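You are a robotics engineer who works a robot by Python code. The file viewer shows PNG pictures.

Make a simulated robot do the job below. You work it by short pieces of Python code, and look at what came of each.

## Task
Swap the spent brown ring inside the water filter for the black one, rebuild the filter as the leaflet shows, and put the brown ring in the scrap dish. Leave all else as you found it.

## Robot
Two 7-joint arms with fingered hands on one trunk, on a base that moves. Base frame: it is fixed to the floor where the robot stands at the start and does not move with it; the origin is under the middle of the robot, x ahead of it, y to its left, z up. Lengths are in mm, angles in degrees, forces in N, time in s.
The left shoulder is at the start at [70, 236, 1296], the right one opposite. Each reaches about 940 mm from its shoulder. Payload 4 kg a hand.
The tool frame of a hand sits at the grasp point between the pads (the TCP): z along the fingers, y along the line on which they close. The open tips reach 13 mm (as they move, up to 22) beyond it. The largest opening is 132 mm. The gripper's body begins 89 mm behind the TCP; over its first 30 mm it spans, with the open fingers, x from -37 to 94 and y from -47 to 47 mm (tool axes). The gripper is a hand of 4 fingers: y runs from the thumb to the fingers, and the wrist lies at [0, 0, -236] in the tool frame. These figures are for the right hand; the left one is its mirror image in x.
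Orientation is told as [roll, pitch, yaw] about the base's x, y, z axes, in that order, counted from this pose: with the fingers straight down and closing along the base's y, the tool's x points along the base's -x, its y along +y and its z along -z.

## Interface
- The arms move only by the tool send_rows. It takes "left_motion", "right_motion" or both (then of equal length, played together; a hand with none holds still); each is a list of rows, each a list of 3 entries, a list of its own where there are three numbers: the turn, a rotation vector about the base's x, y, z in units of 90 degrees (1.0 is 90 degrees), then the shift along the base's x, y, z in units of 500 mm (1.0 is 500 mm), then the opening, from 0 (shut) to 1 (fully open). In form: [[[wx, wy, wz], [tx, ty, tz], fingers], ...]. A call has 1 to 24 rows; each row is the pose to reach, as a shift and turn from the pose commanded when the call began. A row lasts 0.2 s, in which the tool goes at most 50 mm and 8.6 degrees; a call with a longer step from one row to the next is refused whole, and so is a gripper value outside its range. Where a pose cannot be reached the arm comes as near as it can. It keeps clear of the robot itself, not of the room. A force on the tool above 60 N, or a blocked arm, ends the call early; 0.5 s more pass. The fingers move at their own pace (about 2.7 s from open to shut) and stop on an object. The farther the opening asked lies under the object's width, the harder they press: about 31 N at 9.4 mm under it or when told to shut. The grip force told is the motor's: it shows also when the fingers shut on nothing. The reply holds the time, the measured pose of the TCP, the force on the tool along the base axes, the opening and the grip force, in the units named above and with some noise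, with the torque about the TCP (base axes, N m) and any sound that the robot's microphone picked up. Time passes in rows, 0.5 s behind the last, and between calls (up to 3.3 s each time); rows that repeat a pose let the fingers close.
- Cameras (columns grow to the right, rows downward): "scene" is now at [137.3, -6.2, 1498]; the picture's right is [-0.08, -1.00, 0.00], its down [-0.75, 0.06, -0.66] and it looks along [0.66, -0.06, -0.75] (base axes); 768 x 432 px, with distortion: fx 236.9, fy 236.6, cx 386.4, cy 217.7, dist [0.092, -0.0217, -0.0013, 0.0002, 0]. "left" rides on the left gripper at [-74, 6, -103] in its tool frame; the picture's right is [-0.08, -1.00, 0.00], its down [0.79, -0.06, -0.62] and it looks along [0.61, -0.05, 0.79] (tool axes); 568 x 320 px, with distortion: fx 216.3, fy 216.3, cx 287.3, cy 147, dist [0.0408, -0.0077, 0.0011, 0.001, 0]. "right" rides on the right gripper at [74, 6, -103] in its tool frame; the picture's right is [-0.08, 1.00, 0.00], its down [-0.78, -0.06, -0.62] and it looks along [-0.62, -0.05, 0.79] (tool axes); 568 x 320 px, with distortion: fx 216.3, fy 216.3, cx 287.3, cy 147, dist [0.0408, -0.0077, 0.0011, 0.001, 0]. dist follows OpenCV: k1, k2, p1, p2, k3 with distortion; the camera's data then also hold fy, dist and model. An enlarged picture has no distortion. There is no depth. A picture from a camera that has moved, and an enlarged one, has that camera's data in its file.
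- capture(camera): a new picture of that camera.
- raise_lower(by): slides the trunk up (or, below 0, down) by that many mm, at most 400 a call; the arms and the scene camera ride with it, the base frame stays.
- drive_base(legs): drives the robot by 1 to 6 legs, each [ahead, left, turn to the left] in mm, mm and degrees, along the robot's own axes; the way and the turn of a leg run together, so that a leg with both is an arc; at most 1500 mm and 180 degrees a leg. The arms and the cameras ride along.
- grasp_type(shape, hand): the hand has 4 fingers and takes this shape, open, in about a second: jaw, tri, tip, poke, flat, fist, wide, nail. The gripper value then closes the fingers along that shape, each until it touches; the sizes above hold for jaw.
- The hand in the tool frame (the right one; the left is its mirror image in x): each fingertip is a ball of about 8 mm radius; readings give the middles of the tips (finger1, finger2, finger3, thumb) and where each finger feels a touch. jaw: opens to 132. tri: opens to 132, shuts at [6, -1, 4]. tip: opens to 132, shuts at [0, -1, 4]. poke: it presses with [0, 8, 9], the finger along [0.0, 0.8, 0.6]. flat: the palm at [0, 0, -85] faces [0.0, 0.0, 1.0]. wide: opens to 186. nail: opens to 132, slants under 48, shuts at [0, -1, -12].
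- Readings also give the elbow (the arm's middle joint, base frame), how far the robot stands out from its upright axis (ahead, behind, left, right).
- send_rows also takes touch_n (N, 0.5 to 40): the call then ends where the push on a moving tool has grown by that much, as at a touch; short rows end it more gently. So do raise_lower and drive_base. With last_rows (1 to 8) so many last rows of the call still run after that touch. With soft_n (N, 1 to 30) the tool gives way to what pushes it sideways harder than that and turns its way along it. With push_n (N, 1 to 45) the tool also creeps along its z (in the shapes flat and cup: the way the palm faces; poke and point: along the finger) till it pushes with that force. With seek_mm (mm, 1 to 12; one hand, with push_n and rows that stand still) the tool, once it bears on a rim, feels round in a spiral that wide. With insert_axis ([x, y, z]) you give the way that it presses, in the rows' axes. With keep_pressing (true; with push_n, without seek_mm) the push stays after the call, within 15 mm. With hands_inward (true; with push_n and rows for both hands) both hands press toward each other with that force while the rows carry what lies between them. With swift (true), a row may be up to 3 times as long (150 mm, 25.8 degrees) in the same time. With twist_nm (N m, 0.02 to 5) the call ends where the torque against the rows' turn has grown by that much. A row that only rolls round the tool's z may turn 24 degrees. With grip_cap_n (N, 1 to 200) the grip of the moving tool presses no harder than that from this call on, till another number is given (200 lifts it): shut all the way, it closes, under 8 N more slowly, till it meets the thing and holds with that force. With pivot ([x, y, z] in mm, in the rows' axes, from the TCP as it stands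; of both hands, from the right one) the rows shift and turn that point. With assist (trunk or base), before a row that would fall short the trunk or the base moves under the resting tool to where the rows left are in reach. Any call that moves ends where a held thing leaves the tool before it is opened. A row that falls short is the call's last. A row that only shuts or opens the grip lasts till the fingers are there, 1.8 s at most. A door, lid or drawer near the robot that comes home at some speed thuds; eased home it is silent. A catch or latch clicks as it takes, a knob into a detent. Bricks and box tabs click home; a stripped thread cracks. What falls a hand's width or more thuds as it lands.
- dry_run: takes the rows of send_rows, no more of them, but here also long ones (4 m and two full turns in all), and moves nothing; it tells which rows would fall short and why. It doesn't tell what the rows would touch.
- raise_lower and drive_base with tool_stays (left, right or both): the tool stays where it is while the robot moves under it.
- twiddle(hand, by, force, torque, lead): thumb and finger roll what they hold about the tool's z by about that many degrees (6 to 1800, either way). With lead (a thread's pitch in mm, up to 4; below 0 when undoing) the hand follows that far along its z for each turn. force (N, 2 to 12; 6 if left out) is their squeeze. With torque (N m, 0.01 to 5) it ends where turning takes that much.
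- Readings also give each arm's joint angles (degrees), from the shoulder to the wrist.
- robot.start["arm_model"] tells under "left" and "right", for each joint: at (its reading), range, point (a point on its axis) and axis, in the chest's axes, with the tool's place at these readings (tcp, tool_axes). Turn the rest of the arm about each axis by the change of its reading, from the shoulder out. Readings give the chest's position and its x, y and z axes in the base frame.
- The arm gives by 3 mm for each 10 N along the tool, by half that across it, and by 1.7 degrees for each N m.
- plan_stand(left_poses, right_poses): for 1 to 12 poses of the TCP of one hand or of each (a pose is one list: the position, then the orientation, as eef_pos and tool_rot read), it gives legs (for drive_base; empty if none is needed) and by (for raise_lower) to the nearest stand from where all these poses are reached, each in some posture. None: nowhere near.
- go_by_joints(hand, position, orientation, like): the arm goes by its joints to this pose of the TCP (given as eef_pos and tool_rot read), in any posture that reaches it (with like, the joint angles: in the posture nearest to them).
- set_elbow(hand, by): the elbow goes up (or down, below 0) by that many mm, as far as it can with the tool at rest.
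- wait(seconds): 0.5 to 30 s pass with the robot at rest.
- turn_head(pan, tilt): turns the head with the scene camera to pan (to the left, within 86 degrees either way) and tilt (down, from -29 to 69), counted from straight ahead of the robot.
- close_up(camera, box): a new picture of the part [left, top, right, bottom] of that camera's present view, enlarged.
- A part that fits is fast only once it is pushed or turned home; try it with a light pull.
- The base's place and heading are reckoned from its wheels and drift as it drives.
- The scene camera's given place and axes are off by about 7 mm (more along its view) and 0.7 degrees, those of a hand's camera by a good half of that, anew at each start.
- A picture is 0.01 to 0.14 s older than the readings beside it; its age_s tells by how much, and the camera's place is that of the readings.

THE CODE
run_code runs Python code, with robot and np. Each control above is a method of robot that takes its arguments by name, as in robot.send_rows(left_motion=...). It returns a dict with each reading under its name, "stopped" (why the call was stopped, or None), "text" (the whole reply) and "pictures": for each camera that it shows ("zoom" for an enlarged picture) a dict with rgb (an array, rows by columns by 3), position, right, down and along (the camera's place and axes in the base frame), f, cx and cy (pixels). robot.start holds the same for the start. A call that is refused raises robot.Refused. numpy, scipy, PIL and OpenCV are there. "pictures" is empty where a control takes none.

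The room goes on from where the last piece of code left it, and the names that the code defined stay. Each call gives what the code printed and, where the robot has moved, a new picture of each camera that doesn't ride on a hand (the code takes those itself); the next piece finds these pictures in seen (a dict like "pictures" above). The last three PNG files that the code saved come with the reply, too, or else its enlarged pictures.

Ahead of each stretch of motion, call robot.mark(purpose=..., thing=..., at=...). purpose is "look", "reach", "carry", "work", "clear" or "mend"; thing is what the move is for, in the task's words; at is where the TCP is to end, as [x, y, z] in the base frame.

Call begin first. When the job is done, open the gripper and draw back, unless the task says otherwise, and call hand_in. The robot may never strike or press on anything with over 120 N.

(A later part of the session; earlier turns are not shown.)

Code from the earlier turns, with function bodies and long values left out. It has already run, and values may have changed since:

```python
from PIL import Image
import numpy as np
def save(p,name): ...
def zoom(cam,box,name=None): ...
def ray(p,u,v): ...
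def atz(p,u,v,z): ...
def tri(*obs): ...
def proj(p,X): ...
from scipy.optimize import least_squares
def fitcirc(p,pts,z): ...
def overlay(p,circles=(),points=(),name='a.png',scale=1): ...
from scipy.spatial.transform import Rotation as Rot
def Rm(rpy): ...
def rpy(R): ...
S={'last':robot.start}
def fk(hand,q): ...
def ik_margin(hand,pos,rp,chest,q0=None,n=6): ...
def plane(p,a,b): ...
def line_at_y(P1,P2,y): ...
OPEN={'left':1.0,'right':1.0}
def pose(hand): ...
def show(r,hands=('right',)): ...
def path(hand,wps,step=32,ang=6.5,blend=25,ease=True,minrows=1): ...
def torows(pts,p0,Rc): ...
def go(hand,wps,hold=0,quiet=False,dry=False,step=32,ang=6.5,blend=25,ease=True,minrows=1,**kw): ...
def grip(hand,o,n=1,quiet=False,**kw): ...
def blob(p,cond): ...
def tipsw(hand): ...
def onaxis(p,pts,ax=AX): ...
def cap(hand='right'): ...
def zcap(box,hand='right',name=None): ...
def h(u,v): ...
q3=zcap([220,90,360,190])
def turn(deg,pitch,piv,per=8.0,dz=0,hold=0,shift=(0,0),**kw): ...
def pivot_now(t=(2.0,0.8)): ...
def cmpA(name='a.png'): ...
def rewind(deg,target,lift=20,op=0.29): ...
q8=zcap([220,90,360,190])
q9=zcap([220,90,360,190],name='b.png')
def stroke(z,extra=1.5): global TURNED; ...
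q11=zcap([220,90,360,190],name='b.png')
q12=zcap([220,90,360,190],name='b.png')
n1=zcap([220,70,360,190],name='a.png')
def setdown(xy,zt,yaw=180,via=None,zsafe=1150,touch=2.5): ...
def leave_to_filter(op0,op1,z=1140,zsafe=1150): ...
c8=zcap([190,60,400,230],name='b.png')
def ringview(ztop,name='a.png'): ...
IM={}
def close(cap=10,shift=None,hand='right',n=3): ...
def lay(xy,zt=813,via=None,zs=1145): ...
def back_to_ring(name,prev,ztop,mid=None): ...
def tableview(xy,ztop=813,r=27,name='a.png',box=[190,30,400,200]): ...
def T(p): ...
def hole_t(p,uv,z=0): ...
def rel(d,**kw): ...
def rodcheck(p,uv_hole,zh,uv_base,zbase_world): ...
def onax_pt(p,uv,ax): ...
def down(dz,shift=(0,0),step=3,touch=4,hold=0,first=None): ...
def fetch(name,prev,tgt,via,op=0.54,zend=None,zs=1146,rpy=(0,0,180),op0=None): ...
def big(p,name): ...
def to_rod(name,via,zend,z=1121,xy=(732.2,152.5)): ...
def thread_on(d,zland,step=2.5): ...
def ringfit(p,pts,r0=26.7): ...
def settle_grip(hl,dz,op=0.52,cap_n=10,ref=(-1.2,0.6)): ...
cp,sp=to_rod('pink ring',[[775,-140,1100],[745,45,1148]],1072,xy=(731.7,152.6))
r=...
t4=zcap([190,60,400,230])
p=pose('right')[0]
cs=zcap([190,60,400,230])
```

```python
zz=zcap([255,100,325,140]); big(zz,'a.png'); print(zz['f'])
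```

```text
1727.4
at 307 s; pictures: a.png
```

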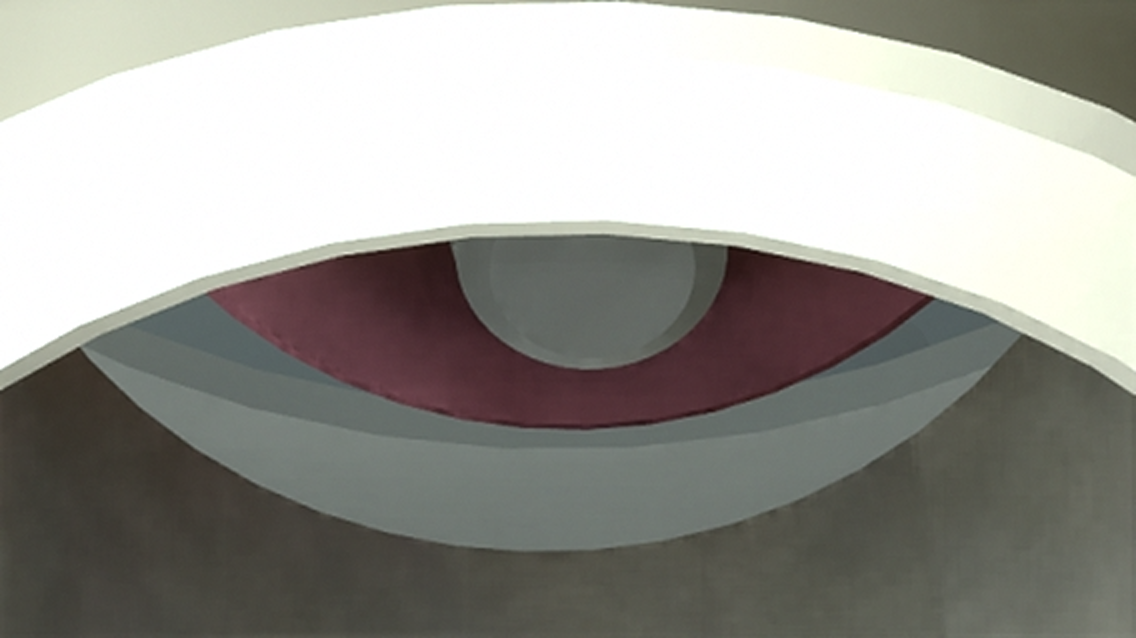

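```python
def fixr(p,pts,z,r):
    P=np.array([atz(T(p),u,v,z)[:2] for u,v in pts]); s=least_squares(lambda c:np.linalg.norm(P-c,axis=1)-r,[0,0]); return s.x,round(float(np.abs(s.fun).max()),2)
shb=[h(*q) for q in [(80,348),(200,450),(350,520),(555,551),(750,518),(900,445),(1018,340)]]
pk=[h(*q) for q in [(207,293),(300,362),(430,413),(570,429),(720,410),(850,355),(932,298)]]
rt=[h(*q) for q in [(490,270),(520,335),(592,366),(660,340),(695,270)]]
print('shell',fitcirc(T(zz),shb,45.3),'pink',fitcirc(T(zz),pk,1127.5-1069),'rod',fitcirc(T(zz),rt,1127.5-1097))
print(fixr(zz,shb,45.3,29),fixr(zz,pk,58.5,26.9))
top=[(145,178),(401,178),(275,75),(275,269),(185,235),(365,235),(190,105),(360,105)]
print('top',fitcirc(T(cs),top,-20.5))
```

```text
shell (array([-1.1,  1.1]), np.float64(28.19804696248145), np.float64(0.043567506391305244)) pink (array([-3.8,  2.3]), np.float64(26.592957481479374), np.float64(0.07646852668727888)) rod (array([-4.3,  2.8]), np.float64(4.538103712762039), np.float64(0.10878055913472107))
(array([-0.1,  1.2]), 0.28) (array([-3.5,  2.3]), 0.13)
top (array([-0.1,  1.2]), np.float64(33.4003979077385), np.float64(1.3344975507929604))
at 307 s; pictures: none, as the robot has not moved
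```

```python
r=down(30,(-2.8,-1.6),step=2.5,first=0.5,touch=4,hold=2)
save(zcap([190,60,400,230]),'a.png'); zoom('scene',[305,178,375,238],'b.png');
```

```text
right pos [ 728.5  152.9 1097.4] rot [   0.3    0.1 -179.8] F [ 0.1 -0.2 -1.4] T [0.03, 0.02, -0.01] w 58.3 grip 9.4 q [ 120.  -11. -120.   67.  -68.   40. -102.]
  t 309.7 stopped: None ['left_mean force: [-0.27, -0.32, -0.41]', 'right_mean force: [0.03, -0.49, -1.37]', 'right_touch: [[19.4, 27.1, 5.4], [0.3, 32.3, 6.7], [-20.1, 27.2, 6.4], [-1.3, -34.7, 3.5]]', "right joints allow a turn about the tool's z of: [280.0, -90.0]"]
at 310 s; pictures: scene, a.png, b.png
```

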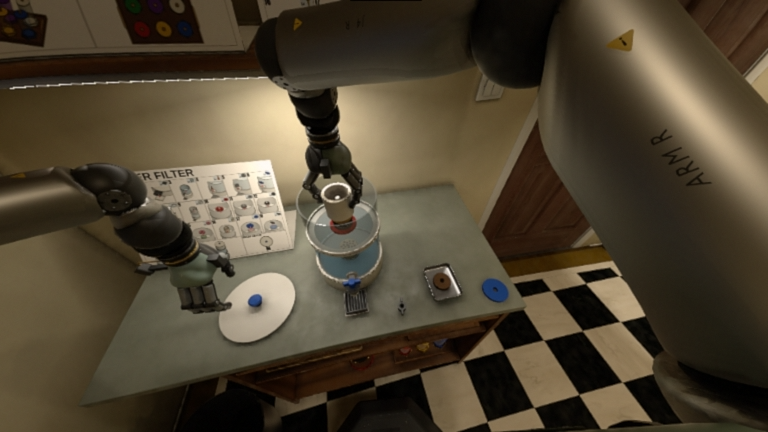

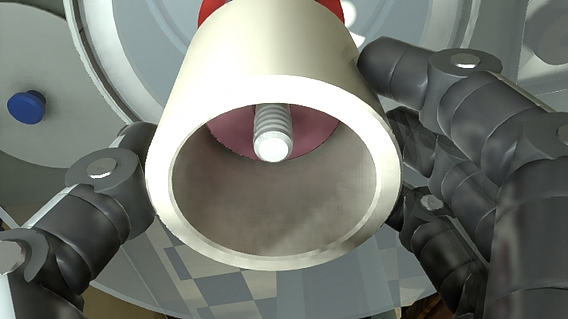

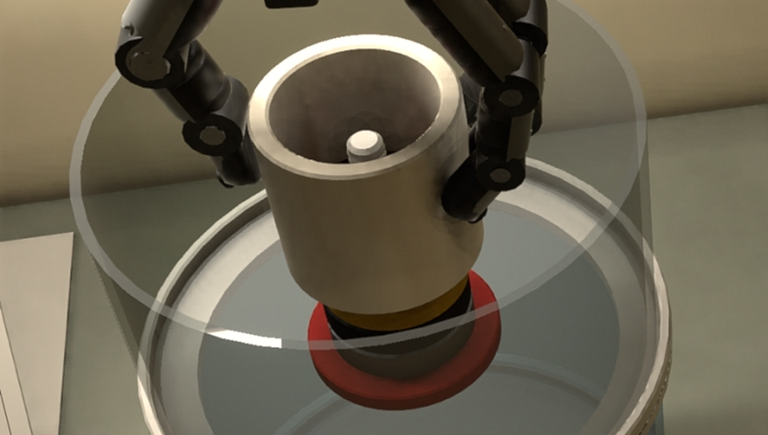

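```python
r=down(54,(0.5,-0.3),step=3,touch=4.5)
save(zcap([190,60,400,230]),'a.png'); zoom('scene',[305,178,375,238],'b.png');
```

```text
right pos [ 730.1  152.6 1051.4] rot [   0.3    0.  -179.8] F [-1.  -0.4 -0.3] T [0.04, -0.02, 0.0] w 58.3 grip 10.0 q [ 115.  -10. -121.   68.  -66.   35. -101.]
  t 313.8 stopped: stopped in row 18 (right hand): the force on the tool changed by as much as was asked; the commanded pose now lies on the row's line, as far along as the tool got ['right_touch: [[19.5, 27.7, 5.3], [0.1, 32.8, 5.9], [-20.4, 26.6, 5.9], [-0.9, -35.1, 3.8]]', "right joints allow a turn about the tool's z of: [280.0, -90.0]", "stopped in row 18 (right hand): the force on the tool changed by as much as was asked; the commanded pose now lies on the row's line, as far along as the tool got"]
at 314 s; pictures: scene, a.png, b.png
```

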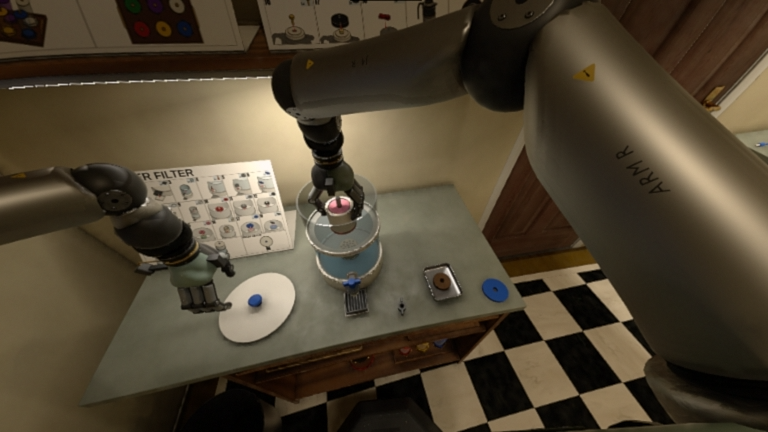

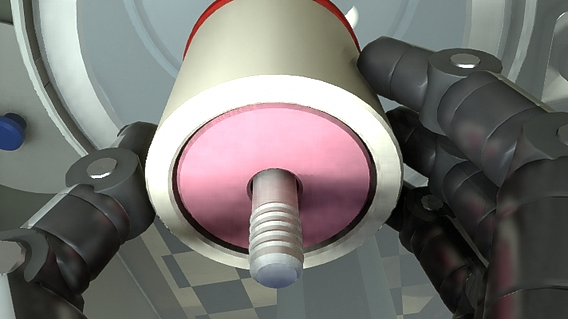

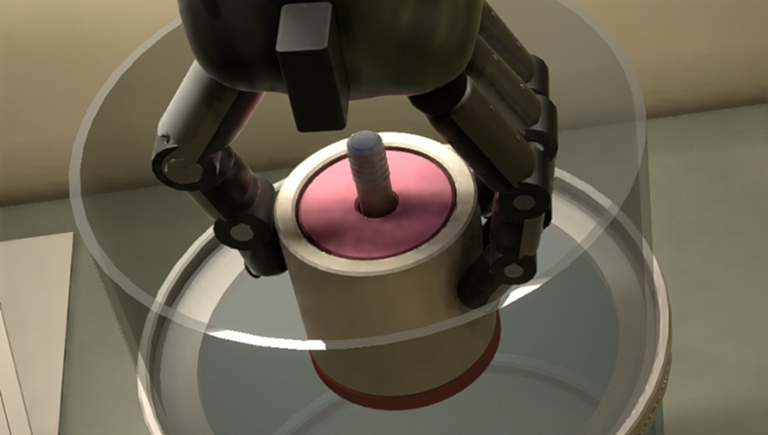

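```python
print([(Rm([0.8,0,180])@np.array(t))[2].round(2) for t in ([0,44,5],[0,-44,3.7])])
fetch('blue cap','shell',[601.5,-283.5,815],[[690,-15,1143],[602,-283,1000]],op=0.66,op0=0.64,zend=828,rpy=(0.8,0,180))
t5=zcap([190,60,400,230]); overlay(t5,points=list(tipsw('right')),name='a.png',scale=2); s14=zoom('scene',[315,183,365,235],'b.png')
```

```text
[np.float64(-4.39), np.float64(-4.31)]
right pos [ 603.2 -285.4  828.6] rot [   0.6    0.2 -179.9] F [ 0.4 -0.7 -0.3] T [-0.03, -0.02, 0.01] w 87.2 grip 0.1 q [  91.   60. -122.  107.  -60.   -9. -135.]
  t 321.7 stopped: None ["right joints allow a turn about the tool's z of: [310.0, -40.0]"]
at 322 s; pictures: scene, a.png, b.png
```

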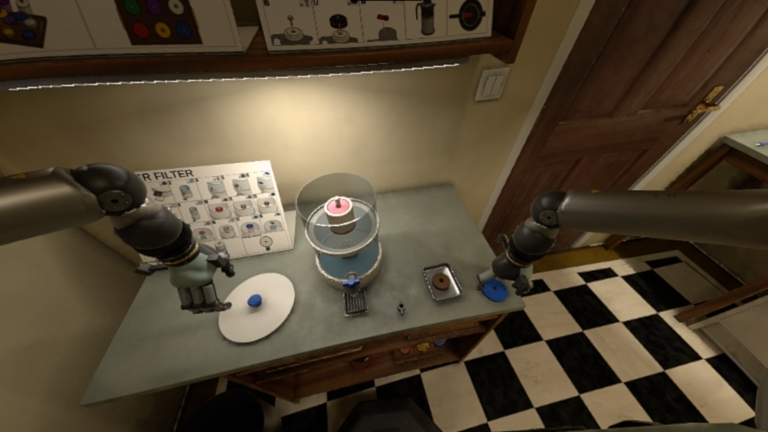

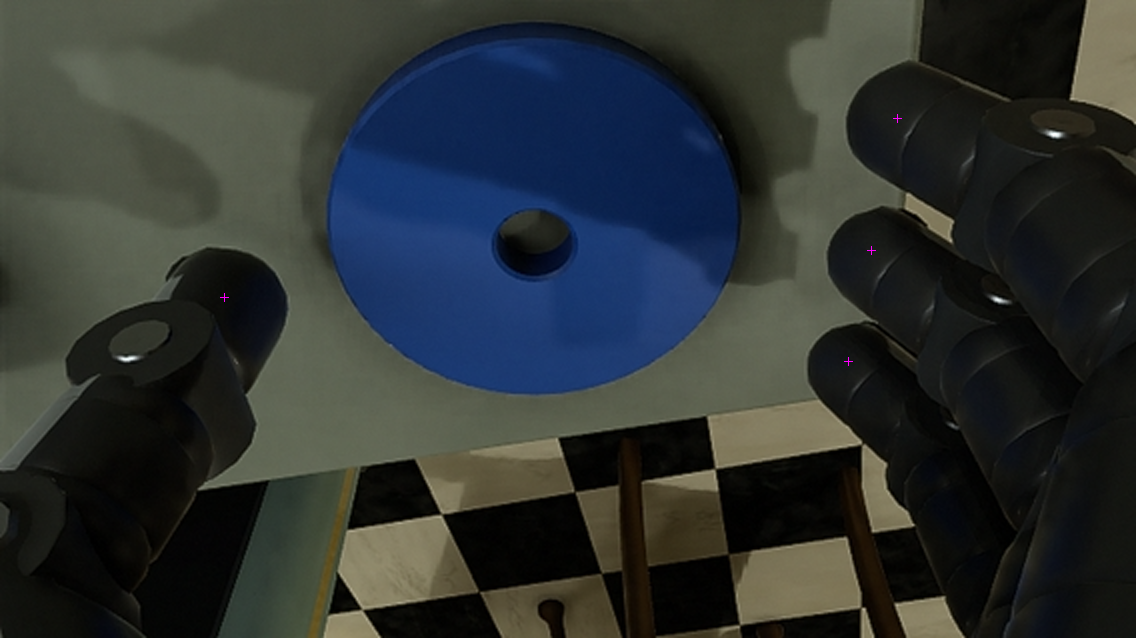

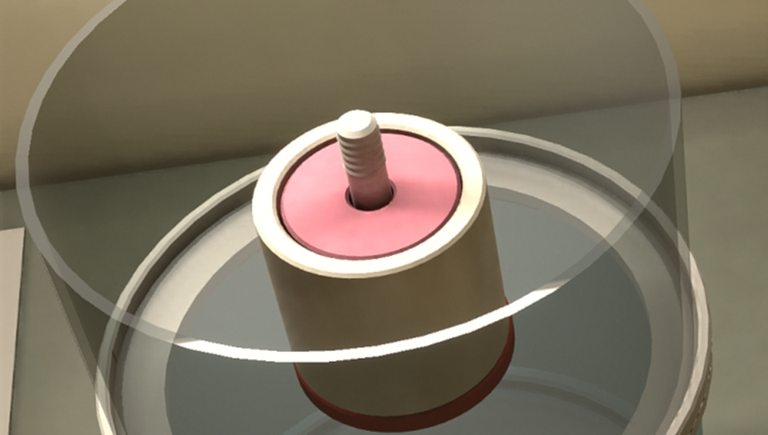

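```python
hl=hole_t(t5,h(534,245),20); print(hl,fitcirc(T(t5),[h(328,215),h(740,212),h(535,395),h(385,343),h(685,338)],21))
robot.mark(purpose='reach',thing='blue cap',at=[601,-283,814])
d=(hl[0]+1.2,-(hl[1]-0.5)); print(d)
OPEN['right']=0.63
r=down(20,d,step=2.5,first=1,touch=2)
r=close(12,(0,0,-0.9),n=4)
IM['c']=zcap([190,60,400,230],name='a.png')
```

```text
[-3.9 -1.3 20. ] (array([-4.7, -1.5]), np.float64(36.56597678152905), np.float64(0.34227170554518693))
(np.float64(-2.7435178429012153), np.float64(1.811560607556931))
right pos [ 600.1 -280.6  814.2] rot [   0.6    0.2 -179.8] F [ 1.2 -0.2  0.1] T [0.02, 0.0, 0.01] w 82.8 grip 0.0 q [  89.   59. -122.  106.  -58.  -10. -136.]
  t 323.9 stopped: stopped in row 9 (right hand): the force on the tool changed by as much as was asked; the commanded pose now lies on the row's line, as far along as the tool got ["right joints allow a turn about the tool's z of: [310.0, -40.0]", "stopped in row 9 (right hand): the force on the tool changed by as much as was asked; the commanded pose now lies on the row's line, as far along as the tool got"]
right pos [ 599.8 -280.7  814.3] rot [   0.7    0.3 -179.9] F [-0.8  0.2  3.9] T [-0.1, -0.01, -0.01] w 62.6 grip 0.1 q [  89.   59. -122.  106.  -58.  -10. -136.]
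  t 325.5 stopped: None ['left_mean force: [0.19, 0.04, -0.02]', 'right_mean force: [-0.26, 0.69, 2.1]', 'right_touch: [-, [0.6, 37.8, 12.4], [-23.2, 31.8, 14.2], [-1.0, -37.4, 4.3]]', "right joints allow a turn about the tool's z of: [310.0, -40.0]"]
[[23.2, 32.8, 4.8], [-0.2, 38.0, 5.2], [-23.3, 32.0, 5.2], [-0.4, -46.4, 2.9]]
at 325 s; pictures: scene, a.png
```

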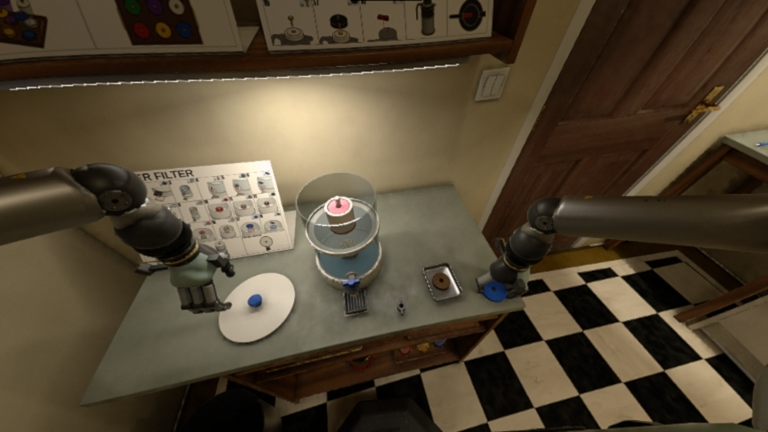

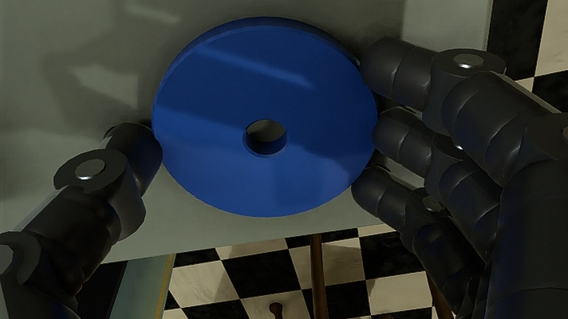

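```python
r=grip('right',0.0,n=4,grip_cap_n=12); print(r['right_fingertips'])
if r['right_grip_force']>8:
    robot.mark(purpose='carry',thing='blue cap',at=[731,152,1085])
    rel([0,0,20],step=7,hold=2); print(S['last']['right_fingertips'])
IM['c']=zcap([190,60,400,230],name='a.png'); zoom('scene',[465,260,535,315],'b.png');
```

```text
right pos [ 600.9 -281.7  814.4] rot [   0.8    0.3 -179.8] F [-0.7 -0.6  4.4] T [-0.07, 0.01, 0.02] w 58.0 grip 11.3 q [  89.   59. -122.  106.  -58.  -10. -136.]
  t 326.5 stopped: None ['left_mean force: [0.26, -0.34, 0.14]', 'right_mean force: [-0.18, -0.03, 3.11]', 'right_touch: [[20.1, 26.3, 8.3], [0.9, 30.9, 5.7], [-19.9, 26.0, 8.8], [-1.3, -38.0, 5.5]]', "right joints allow a turn about the tool's z of: [310.0, -40.0]"]
[[22.8, 29.9, 4.6], [0.3, 36.8, 5.2], [-22.7, 29.3, 5.3], [0.2, -45.0, 3.5]]
right pos [ 600.  -283.1  832.8] rot [   0.6    0.3 -179.9] F [ 0.8 -0.7 -1. ] T [0.03, 0.0, 0.03] w 58.2 grip 12.3 q [  91.   60. -122.  108.  -60.  -10. -135.]
  t 328.0 stopped: None ['left_mean force: [0.27, 0.05, 0.18]', 'right_mean force: [0.28, 0.07, -0.46]', 'right_touch: [[20.0, 24.7, 5.8], [0.6, 31.1, 7.1], [-19.2, 23.4, 6.1], [-0.7, -37.8, 6.0]]', "right joints allow a turn about the tool's z of: [310.0, -40.0]"]
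[[22.8, 29.9, 4.6], [-0.4, 35.8, 5.0], [-22.7, 29.3, 5.3], [0.2, -45.0, 3.5]]
at 328 s; pictures: scene, a.png, b.png
```

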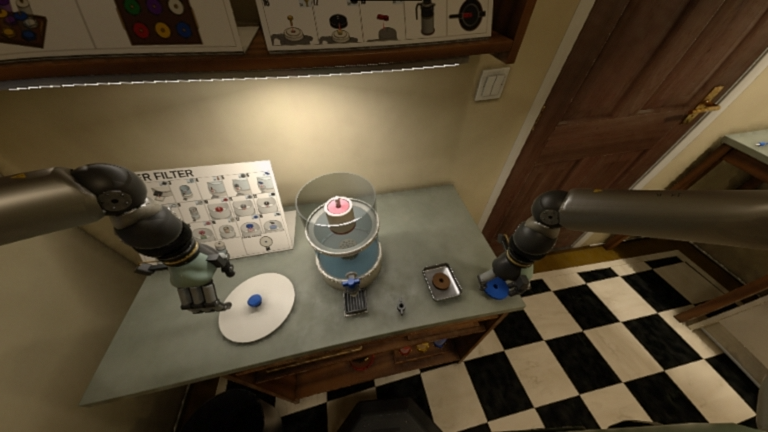

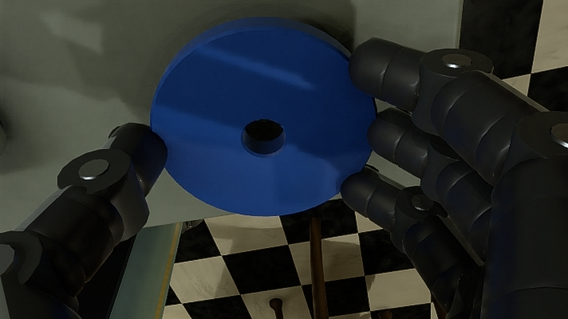

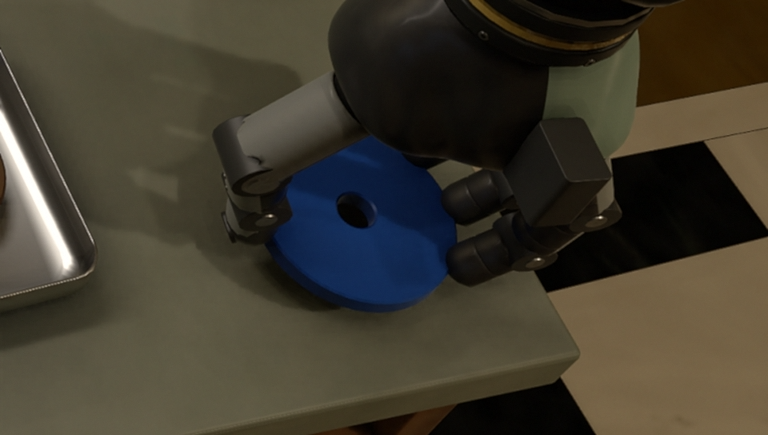

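```python
robot.mark(purpose='carry',thing='blue cap',at=[731,150,1085])
rp=[0.7,0.2,180]
go('right',[([610,-260,920],rp),([650,-120,1110],None),([700,40,1148],None),([731,150.3,1141],None),([731,150.3,1120],None)],blend=22,step=28,hold=2)
cc=zcap([190,60,400,230]); big(cc,'a.png'); sc=zoom('scene',[315,172,365,228],'b.png')
```

```text
right pos [ 730.7  150.5 1119.8] rot [   0.9    0.1 -179.9] F [ 0.1 -0.1 -0.1] T [0.0, 0.01, 0.03] w 57.7 grip 12.1 q [ 122.  -12. -121.   66.  -69.   43. -103.]
  t 335.5 stopped: None ['left_mean force: [0.06, 0.23, -0.01]', 'right_mean force: [-0.19, -0.07, -0.12]', 'right_touch: [[19.6, 24.9, 6.3], [0.9, 30.6, 7.4], [-19.3, 23.4, 7.2], [-1.0, -39.4, 6.4]]', "right joints allow a turn about the tool's z of: [280.0, -90.0]"]
at 336 s; pictures: scene, a.png, b.png
```

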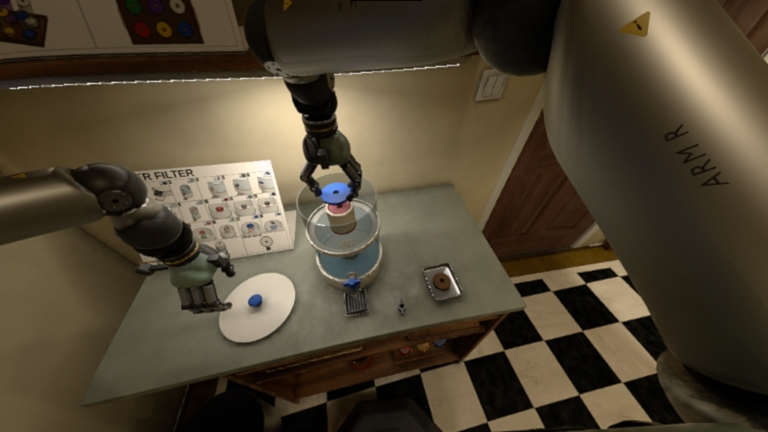

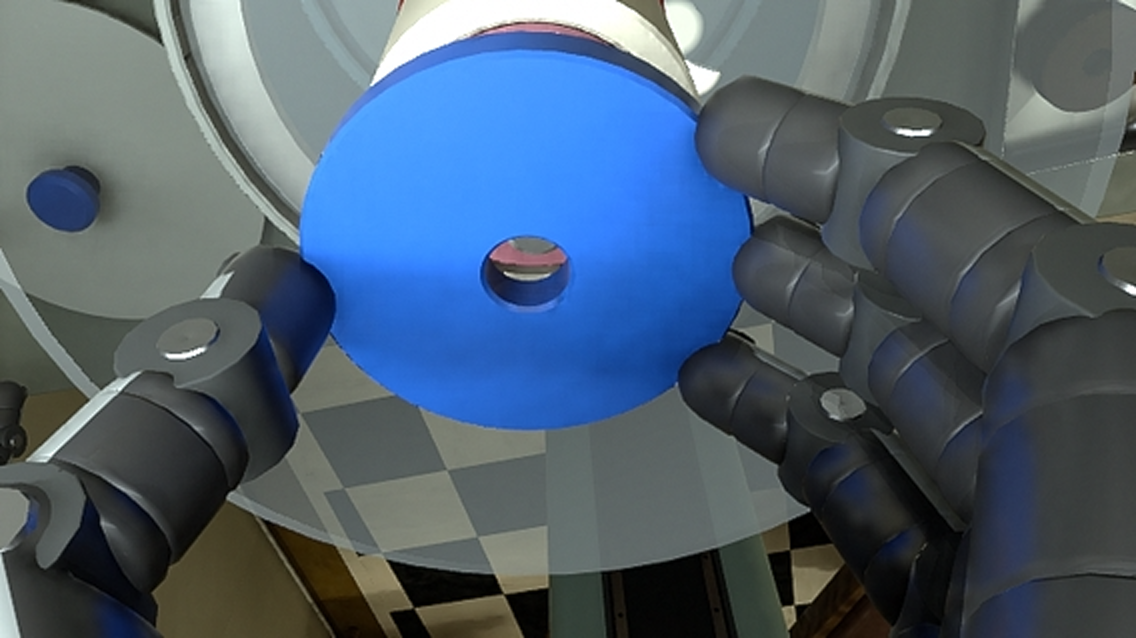

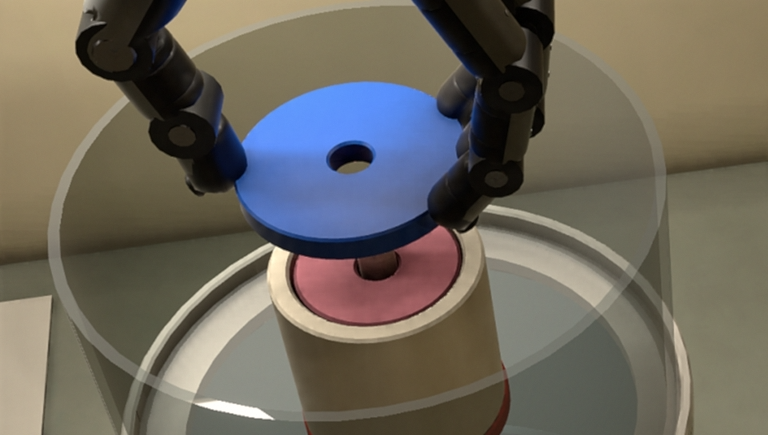

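```python
zq=zcap([262,112,302,142]); big(zq,'a.png')
print(fitcirc(T(cc),[h(301,245),h(752,240),h(535,430),h(400,396),h(640,400),h(535,50),h(380,95)],7))
d=rodcheck(cc,h(527,275),6.5,h(534,229),1097)
```

```text
(array([-0.6, -2.3]), np.float64(36.111696059330185), np.float64(0.6902918922431454))
hole [-1.1 -2.1  6.5] rod base [-2.3 -1.2 22.8]  world shift needed [-1.2 -1.2]
at 336 s; pictures: a.png
```

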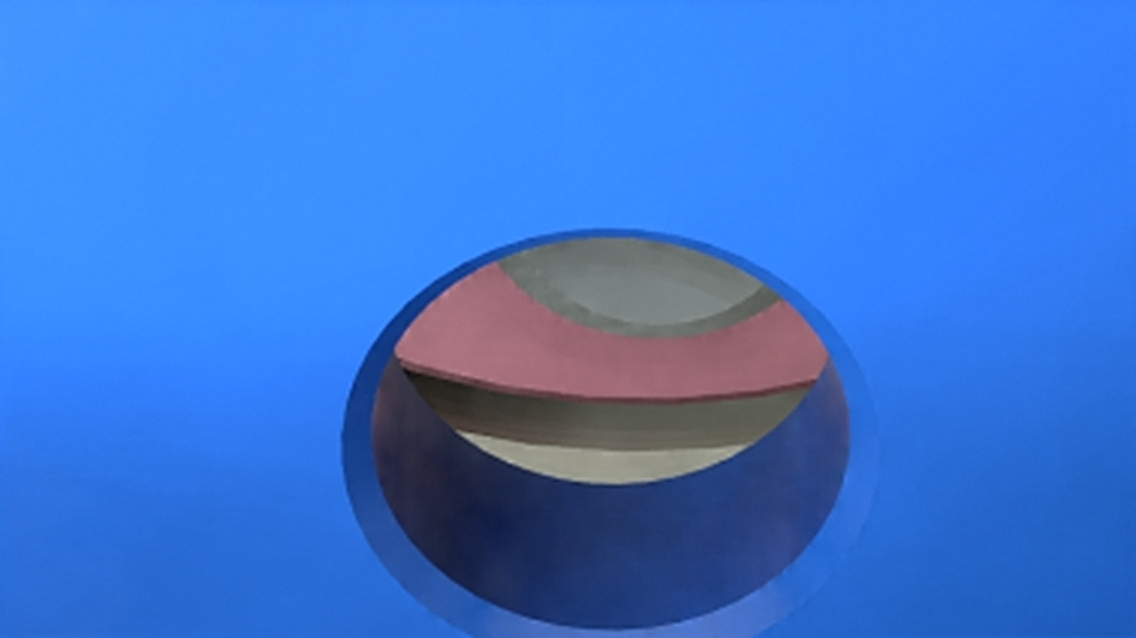

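```python
a=fixr(zq,[h(*q) for q in [(497,262),(560,315),(650,338),(730,325),(780,298)]],24.3,6.0)
b=fixr(zq,[h(*q) for q in [(402,372),(480,448),(610,486),(740,452),(822,375)]],13.5,7.2); print(a,b)
dd=np.array([a[0][0]-b[0][0],-(a[0][1]-b[0][1])]); print(dd)
dd=(dd+d)/2
r=down(40,tuple(dd),step=2.5,first=0.5,touch=3.5)
big(zcap([190,60,400,230]),'a.png'); zoom('scene',[305,178,375,238],'b.png');
```

```text
(array([-2.9, -0.9]), 0.01) (array([ 0.1, -1.9]), 0.12)
[-3. -1.]
right pos [ 728.   150.4 1087.5] rot [   0.6    0.2 -179.9] F [0.1 0.1 4.4] T [0.1, -0.01, 0.01] w 49.8 grip 8.1 q [ 119.  -10. -121.   68.  -67.   39. -101.]
  t 339.4 stopped: stopped in row 17 (right hand): the force on the tool changed by as much as was asked; the commanded pose now lies on the row's line, as far along as the tool got ['right_touch: [[18.6, 24.7, 12.7], [-0.2, 29.9, 7.2], [-18.3, 24.2, 12.8], [0.1, -37.3, 6.8]]', "right joints allow a turn about the tool's z of: [280.0, -90.0]", "stopped in row 17 (right hand): the force on the tool changed by as much as was asked; the commanded pose now lies on the row's line, as far along as the tool got"]
at 339 s; pictures: scene, a.png, b.png
```

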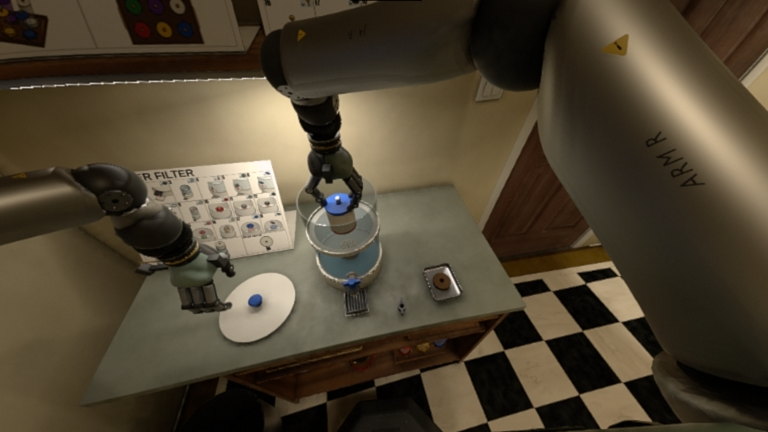

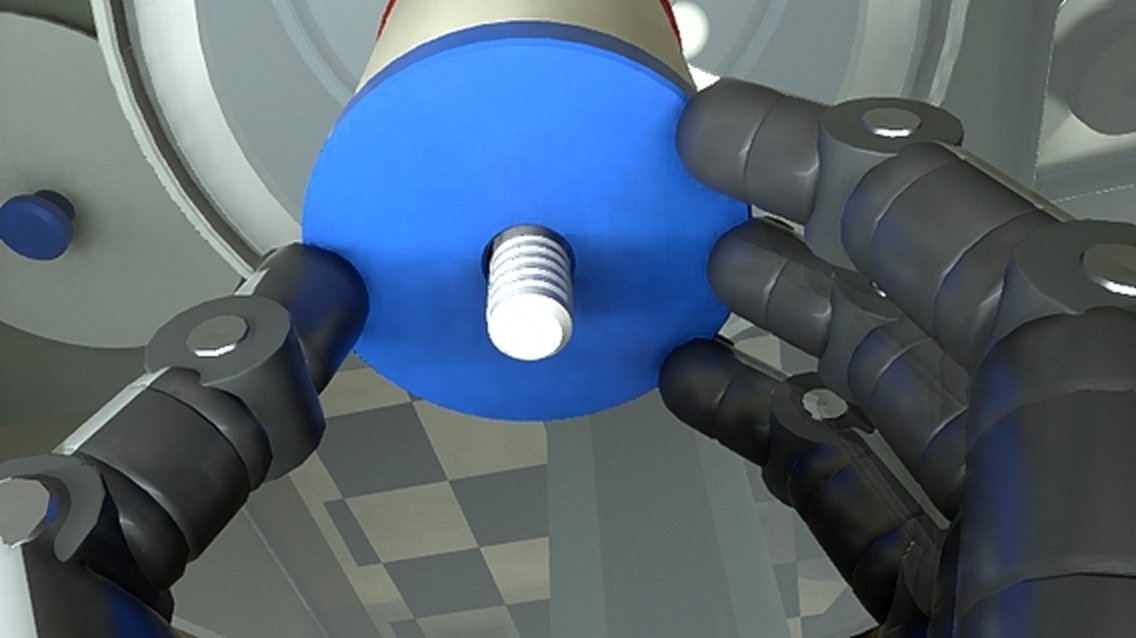

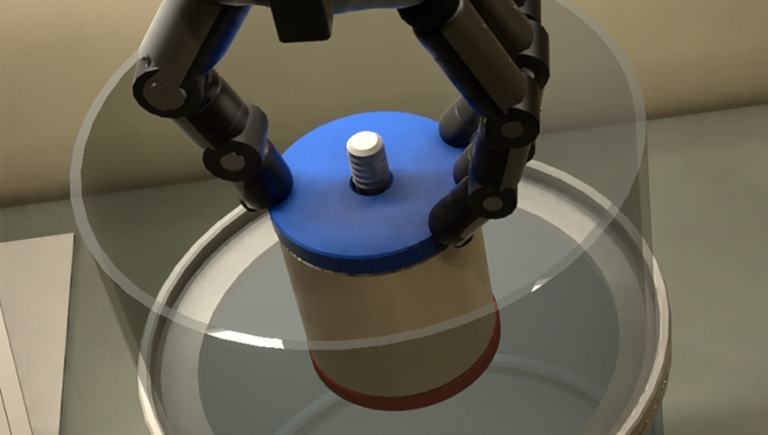

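```python
fetch('wing nut','blue cap',[562.5,1,815],[[620,10,1143],[563,0,1000]],op=0.31,op0=0.64,zend=830)
t6=zcap([220,60,360,190]); overlay(t6,points=list(tipsw('right')),name='a.png',scale=2); s15=zoom('scene',[318,180,360,215],'b.png')
for nm,p,uv,z in (('q3',q3,h(581,280),-1.6),('q8',q8,h(581,297),-3),('q9',q9,(284,143),-2),('q11',q11,(281,138),-1),('q12',q12,(277,140),0),('n1',n1,(274,164),0)): print(nm,hole_t(p,uv,z))
```

```text
right pos [561.6  -0.6 826.7] rot [   0.1    0.  -180. ] F [ 0.4 -0.1  0.1] T [0.01, 0.0, 0.0] w 41.4 grip 0.0 q [  93.   15. -126.  111.  -56.   -9.  -88.]
  t 345.8 stopped: None ["right joints allow a turn about the tool's z of: [270.0, -90.0]"]
q3 [ 3.6  3.1 -1.6]
q8 [ 2.8  3.  -3. ]
q9 [ 3.3  1.9 -2. ]
q11 [ 3.7  1.4 -1. ]
q12 [2.7 0.6 0. ]
n1 [ 4.2 -0.2  0. ]
at 346 s; pictures: scene, a.png, b.png
```

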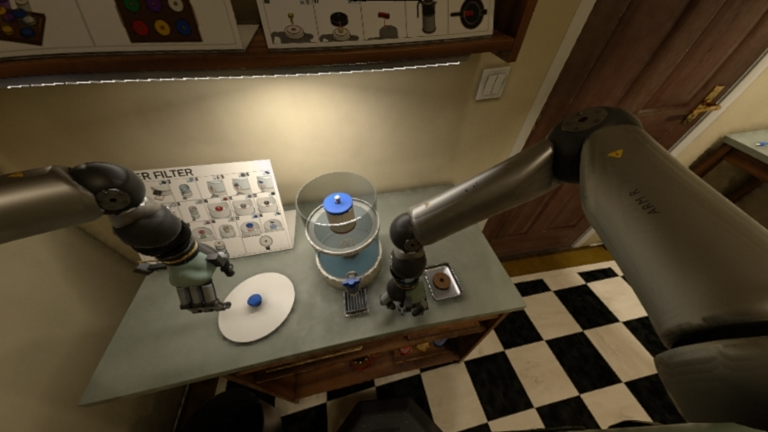

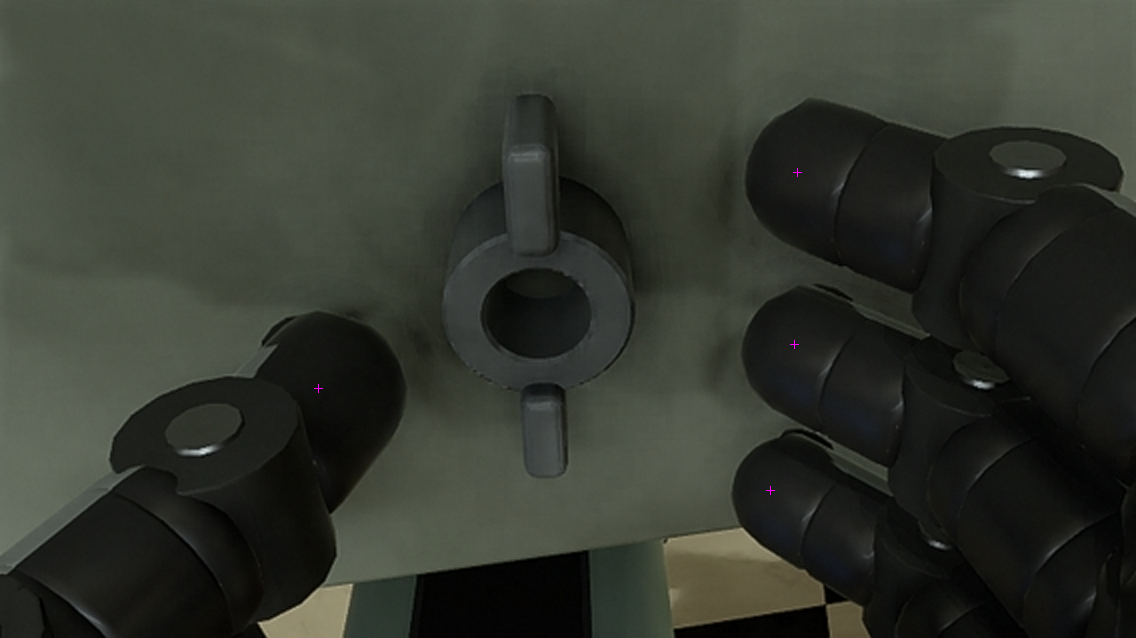

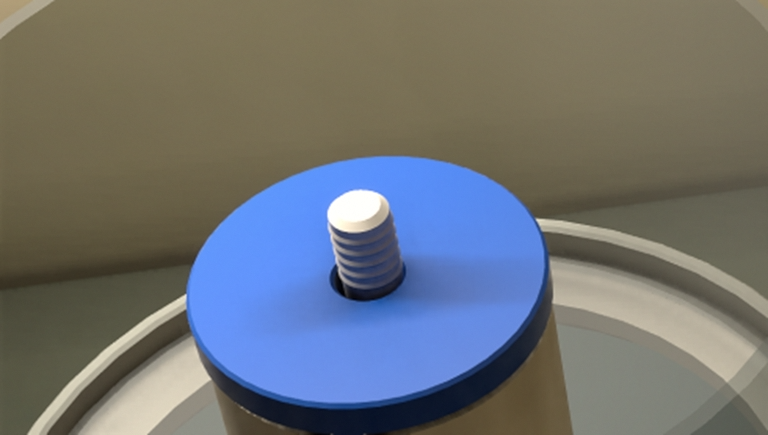

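```python
hub=[h(443,310),h(634,308),h(480,376),h(600,372),h(475,250),h(605,252)]
print([ (z,fitcirc(T(t6),hub,z)) for z in (9,11,13)])
print('ref',fitcirc(T(n1),[(222,162),(328,162),(243,198),(308,196),(240,128),(310,129)],0))
a=hole_t(t6,h(529,148),10);b=hole_t(t6,h(546,472),10); ang=np.degrees(np.arctan2(a[1]-b[1],a[0]-b[0])); print(a,b,ang)
hl=hole_t(t6,h(537,314),11); print(hl)
```

```text
[(9, (array([ 3.8, -1.7]), np.float64(11.803752558377534), np.float64(0.16334343993768563))), (11, (array([ 2.5, -1.8]), np.float64(12.01386525762639), np.float64(0.16625103486566317))), (13, (array([ 1.3, -2. ]), np.float64(12.223977956875238), np.float64(0.16915862979363894)))]
ref (array([ 4.1, -0. ]), np.float64(11.463206356576972), np.float64(0.12886247926239136))
[25.2 -0.9 10. ] [-22.6  -2.9  10. ] 2.4884547833804
[ 2.7 -2.  11. ]
at 346 s; pictures: none, as the robot has not moved
```

```python
robot.mark(purpose='reach',thing='wing nut',at=[563.5,2,816.5])
d=np.array([1.9,2.5,-10.0])
r=robot.send_rows(right_motion=[[[0,0,-1.5*f/90],list(d*f/500),0.28] for f in (0.45,0.8,1.0)]); S['last']=r; OPEN['right']=0.28
close(20,n=5)
t7=zcap([220,70,360,190],name='a.png')
robot.mark(purpose='carry',thing='wing nut',at=[732,151,1108])
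p=pose('right')[0]
go('right',[(p+[0,0,70],None),([575,0,1100],[0,0,-150]),([660,75,1150],[0,0,-120]),([732,151,1146],[0,0,-97]),([732,151,1128],[0,0,-93])],blend=20,step=32,hold=2)
t8=zcap([220,70,360,190]); big(t8,'b.png'); s16=zoom('scene',[318,180,360,215],'c.png')
```

```text
right pos [564.4   2.1 816.3] rot [  0.4  -0.3 178.4] F [ 1.   0.5 -0.5] T [-0.06, 0.03, -0.03] w 9.9 grip 14.1 q [  92.   15. -126.  109.  -56.   -9.  -87.]
  t 348.9 stopped: None ['left_mean force: [0.1, -0.21, -0.03]', 'right_mean force: [-0.12, 0.1, 0.33]', 'right_touch: [[19.6, 7.1, 7.7], [1.9, 14.9, 6.3], -, [2.2, -5.3, 2.0]]', "right joints allow a turn about the tool's z of: [270.0, -90.0]"]
[[23.0, 6.1, 5.1], [-1.0, 17.3, 5.0], [-22.9, 0.0, 1.2], [-0.2, -10.7, 1.1]]
right pos [ 732.7  151.8 1129. ] rot [ -0.5   0.2 -92.9] F [-0.1  0.8  0.1] T [-0.01, 0.01, 0.0] w 6.2 grip 14.1 q [ 132.  -14. -136.   73.  -43.   54. -173.]
  t 354.0 stopped: None ['left_mean force: [0.05, 0.19, 0.13]', 'right_mean force: [0.11, -0.03, -0.06]', 'right_touch: [[20.0, 3.1, 7.4], [1.8, 13.5, 8.2], -, [1.1, -5.5, 4.4]]', "right joints allow a turn about the tool's z of: [360.0, 0.0]"]
at 354 s; pictures: scene, a.png, b.png, c.png
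```

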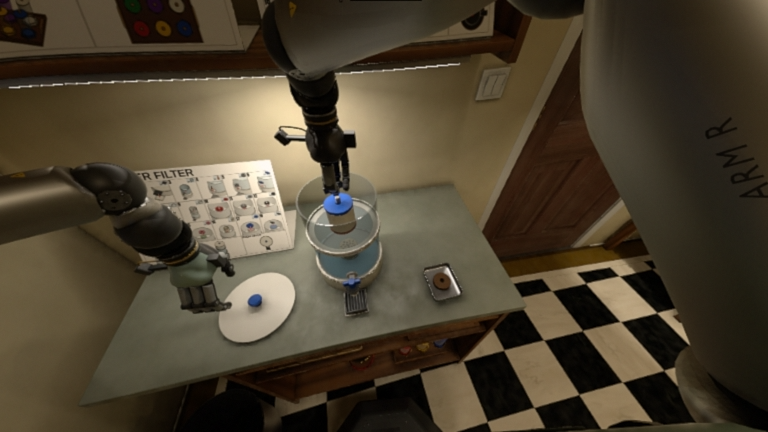

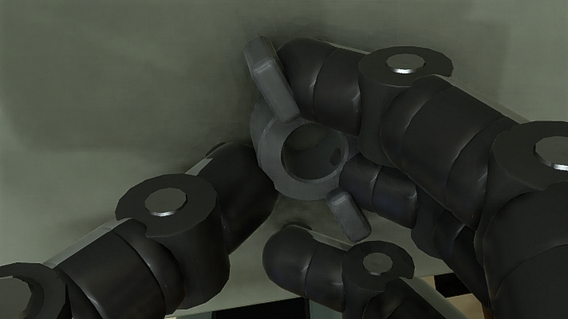

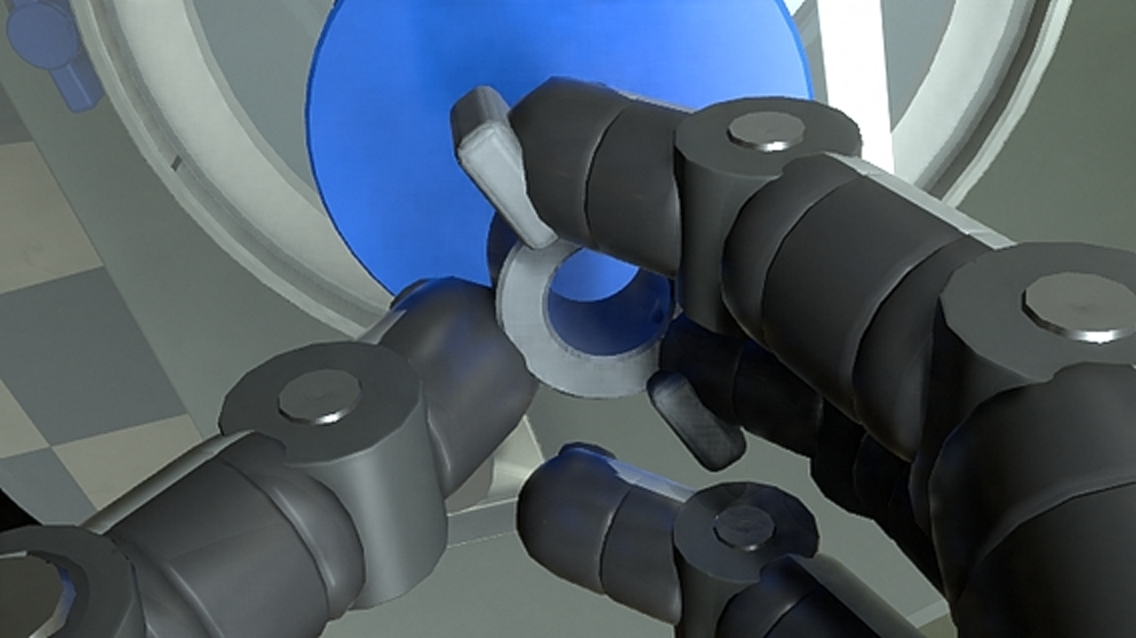

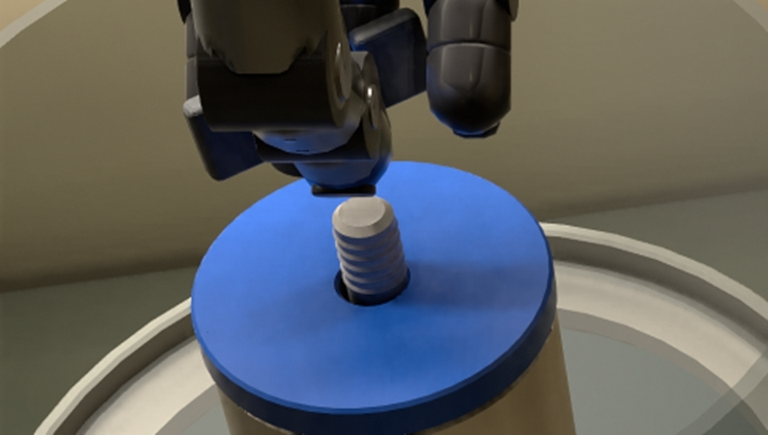

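```python
t9=zcap([255,85,345,175]); big(t9,'a.png')
s17=zoom('scene',[322,172,356,206],'b.png')
print(S['last']['right_fingertips'])
print('hole r',fitcirc(T(t6),[h(481,315),h(592,314),h(538,267),h(537,360),h(497,345),h(578,345)],10.5))
```

```text
[[23.2, 2.5, 4.8], [-0.3, 16.4, 5.0], [-23.7, -0.7, 1.8], [0.8, -12.6, 3.1]]
hole r (array([ 2.9, -2. ]), np.float64(6.893130065407211), np.float64(0.09332149470395912))
at 354 s; pictures: a.png, b.png
```

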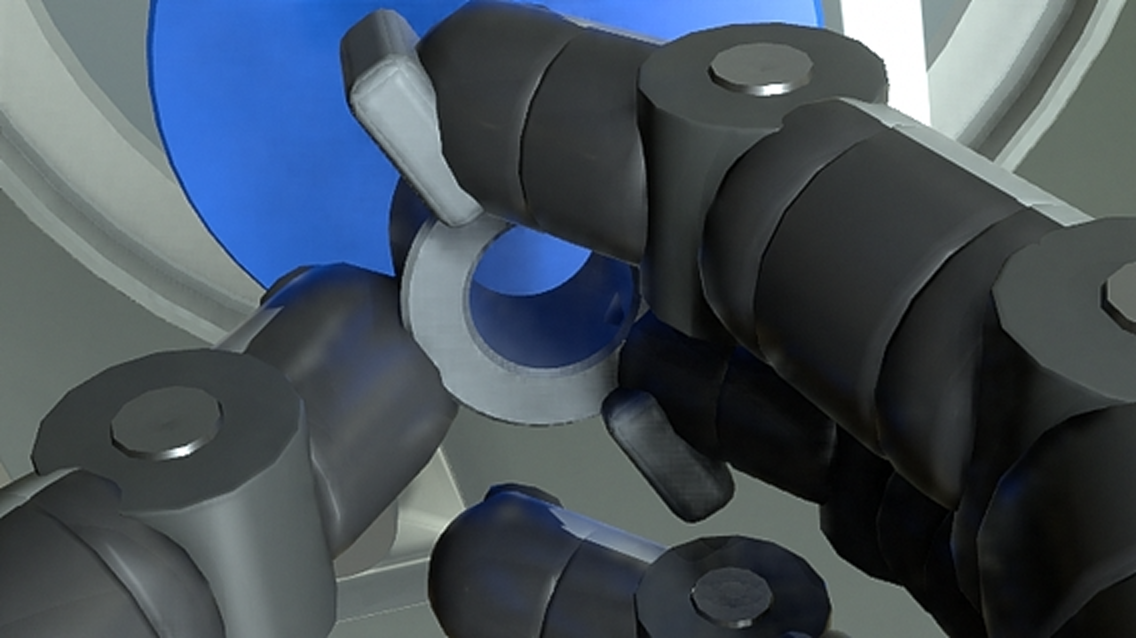

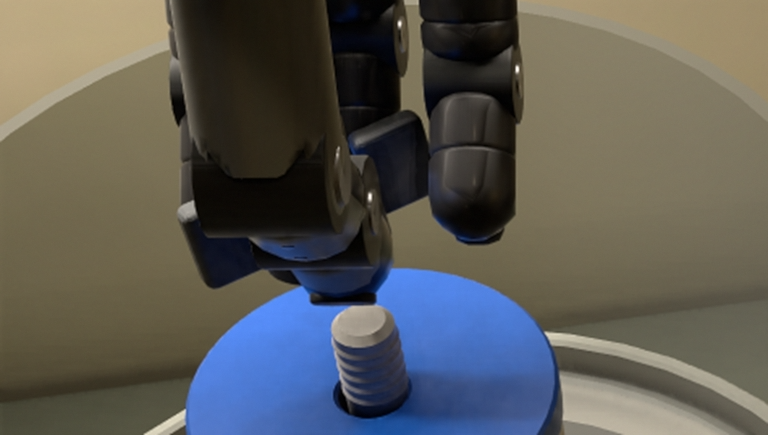

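```python
def nutres(p,x,F,dims):
    ro,ri,dep,wl=dims
    c=x[:3]; R=Rot.from_euler('zxy',[x[5],x[3],x[4]],degrees=True).as_matrix(); n=R[:,2]; out=[]
    def onplane(uv,dz):
        o,d=ray(T(p),*h(*uv)); c0=c+n*dz; t=((c0-o)@n)/(d@n); return R.T@(o+t*d-c0)
    for uv in F['outer']: out.append(np.linalg.norm(onplane(uv,0.6)[:2])-ro)
    for uv in F['top']: out.append(np.linalg.norm(onplane(uv,0.6)[:2])-ri)
    for uv in F['bot']: out.append(np.linalg.norm(onplane(uv,dep)[:2])-ri)
    for uv,s in F['wing']: out+=list(0.5*(onplane(uv,-0.7)[:2]-[s*wl,0]))
    return np.array(out)
F6=dict(outer=[(443,310),(634,308),(480,376),(600,372),(475,250),(605,252)],top=[(485,315),(590,314),(538,269),(537,357),(500,344),(576,344)],bot=[(502,285),(536,298),(572,283)],wing=[((529,150),1),((546,472),-1)])
s=least_squares(lambda v:nutres(t6,np.r_[v[:2],10.5,0,0,v[2]],F6,v[3:]),[2,-2,0,12,6.5,15,24]); print(s.x,np.abs(s.fun).max()); dims=s.x[3:]
F9=dict(outer=[(401,295),(545,425),(450,398),(600,415),(420,232)],top=[(469,290),(550,368),(634,290),(500,352),(605,350),(490,242)],bot=[(474,280),(520,296),(560,285),(591,252)],wing=[((380,76),1),((712,503),-1)])
s=least_squares(lambda v:nutres(t9,v,F9,dims),[3,5,0,0,0,-35]); print(s.x,np.abs(s.fun).max())
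NP=s.x; Rn=Rot.from_euler('zxy',[NP[5],NP[3],NP[4]],degrees=True).as_matrix(); print('axis in tool',Rn[:,2].round(3)*100,'bottom',NP[:3]+16*Rn[:,2])
tcp,R=t9['tcp']
W=[tcp+R@(NP[:3]+Rn@np.array([sx*25,0,z])) for sx in (1,-1) for z in (-0.7,13)]
off=np.array([0,0,0])
print(proj(s17,W),proj(s17,[731.5,152.5,1097]))
```

```text
[ 2.4 -1.9  2.5 12.   6.5 15.7 23.7] 0.5550018220009161
[  7.1   6.7  -0.2   7.4  -9.  -31.4] 0.5297182370906341
axis in tool [-15.5 -12.9  97.9] bottom [ 4.6  4.6 15.5]
[[170.8 225.8]
 [195.  286.2]
 [415.3 116.9]
 [435.1 177.4]] [[353.2 327.5]]
at 354 s; pictures: none, as the robot has not moved
```

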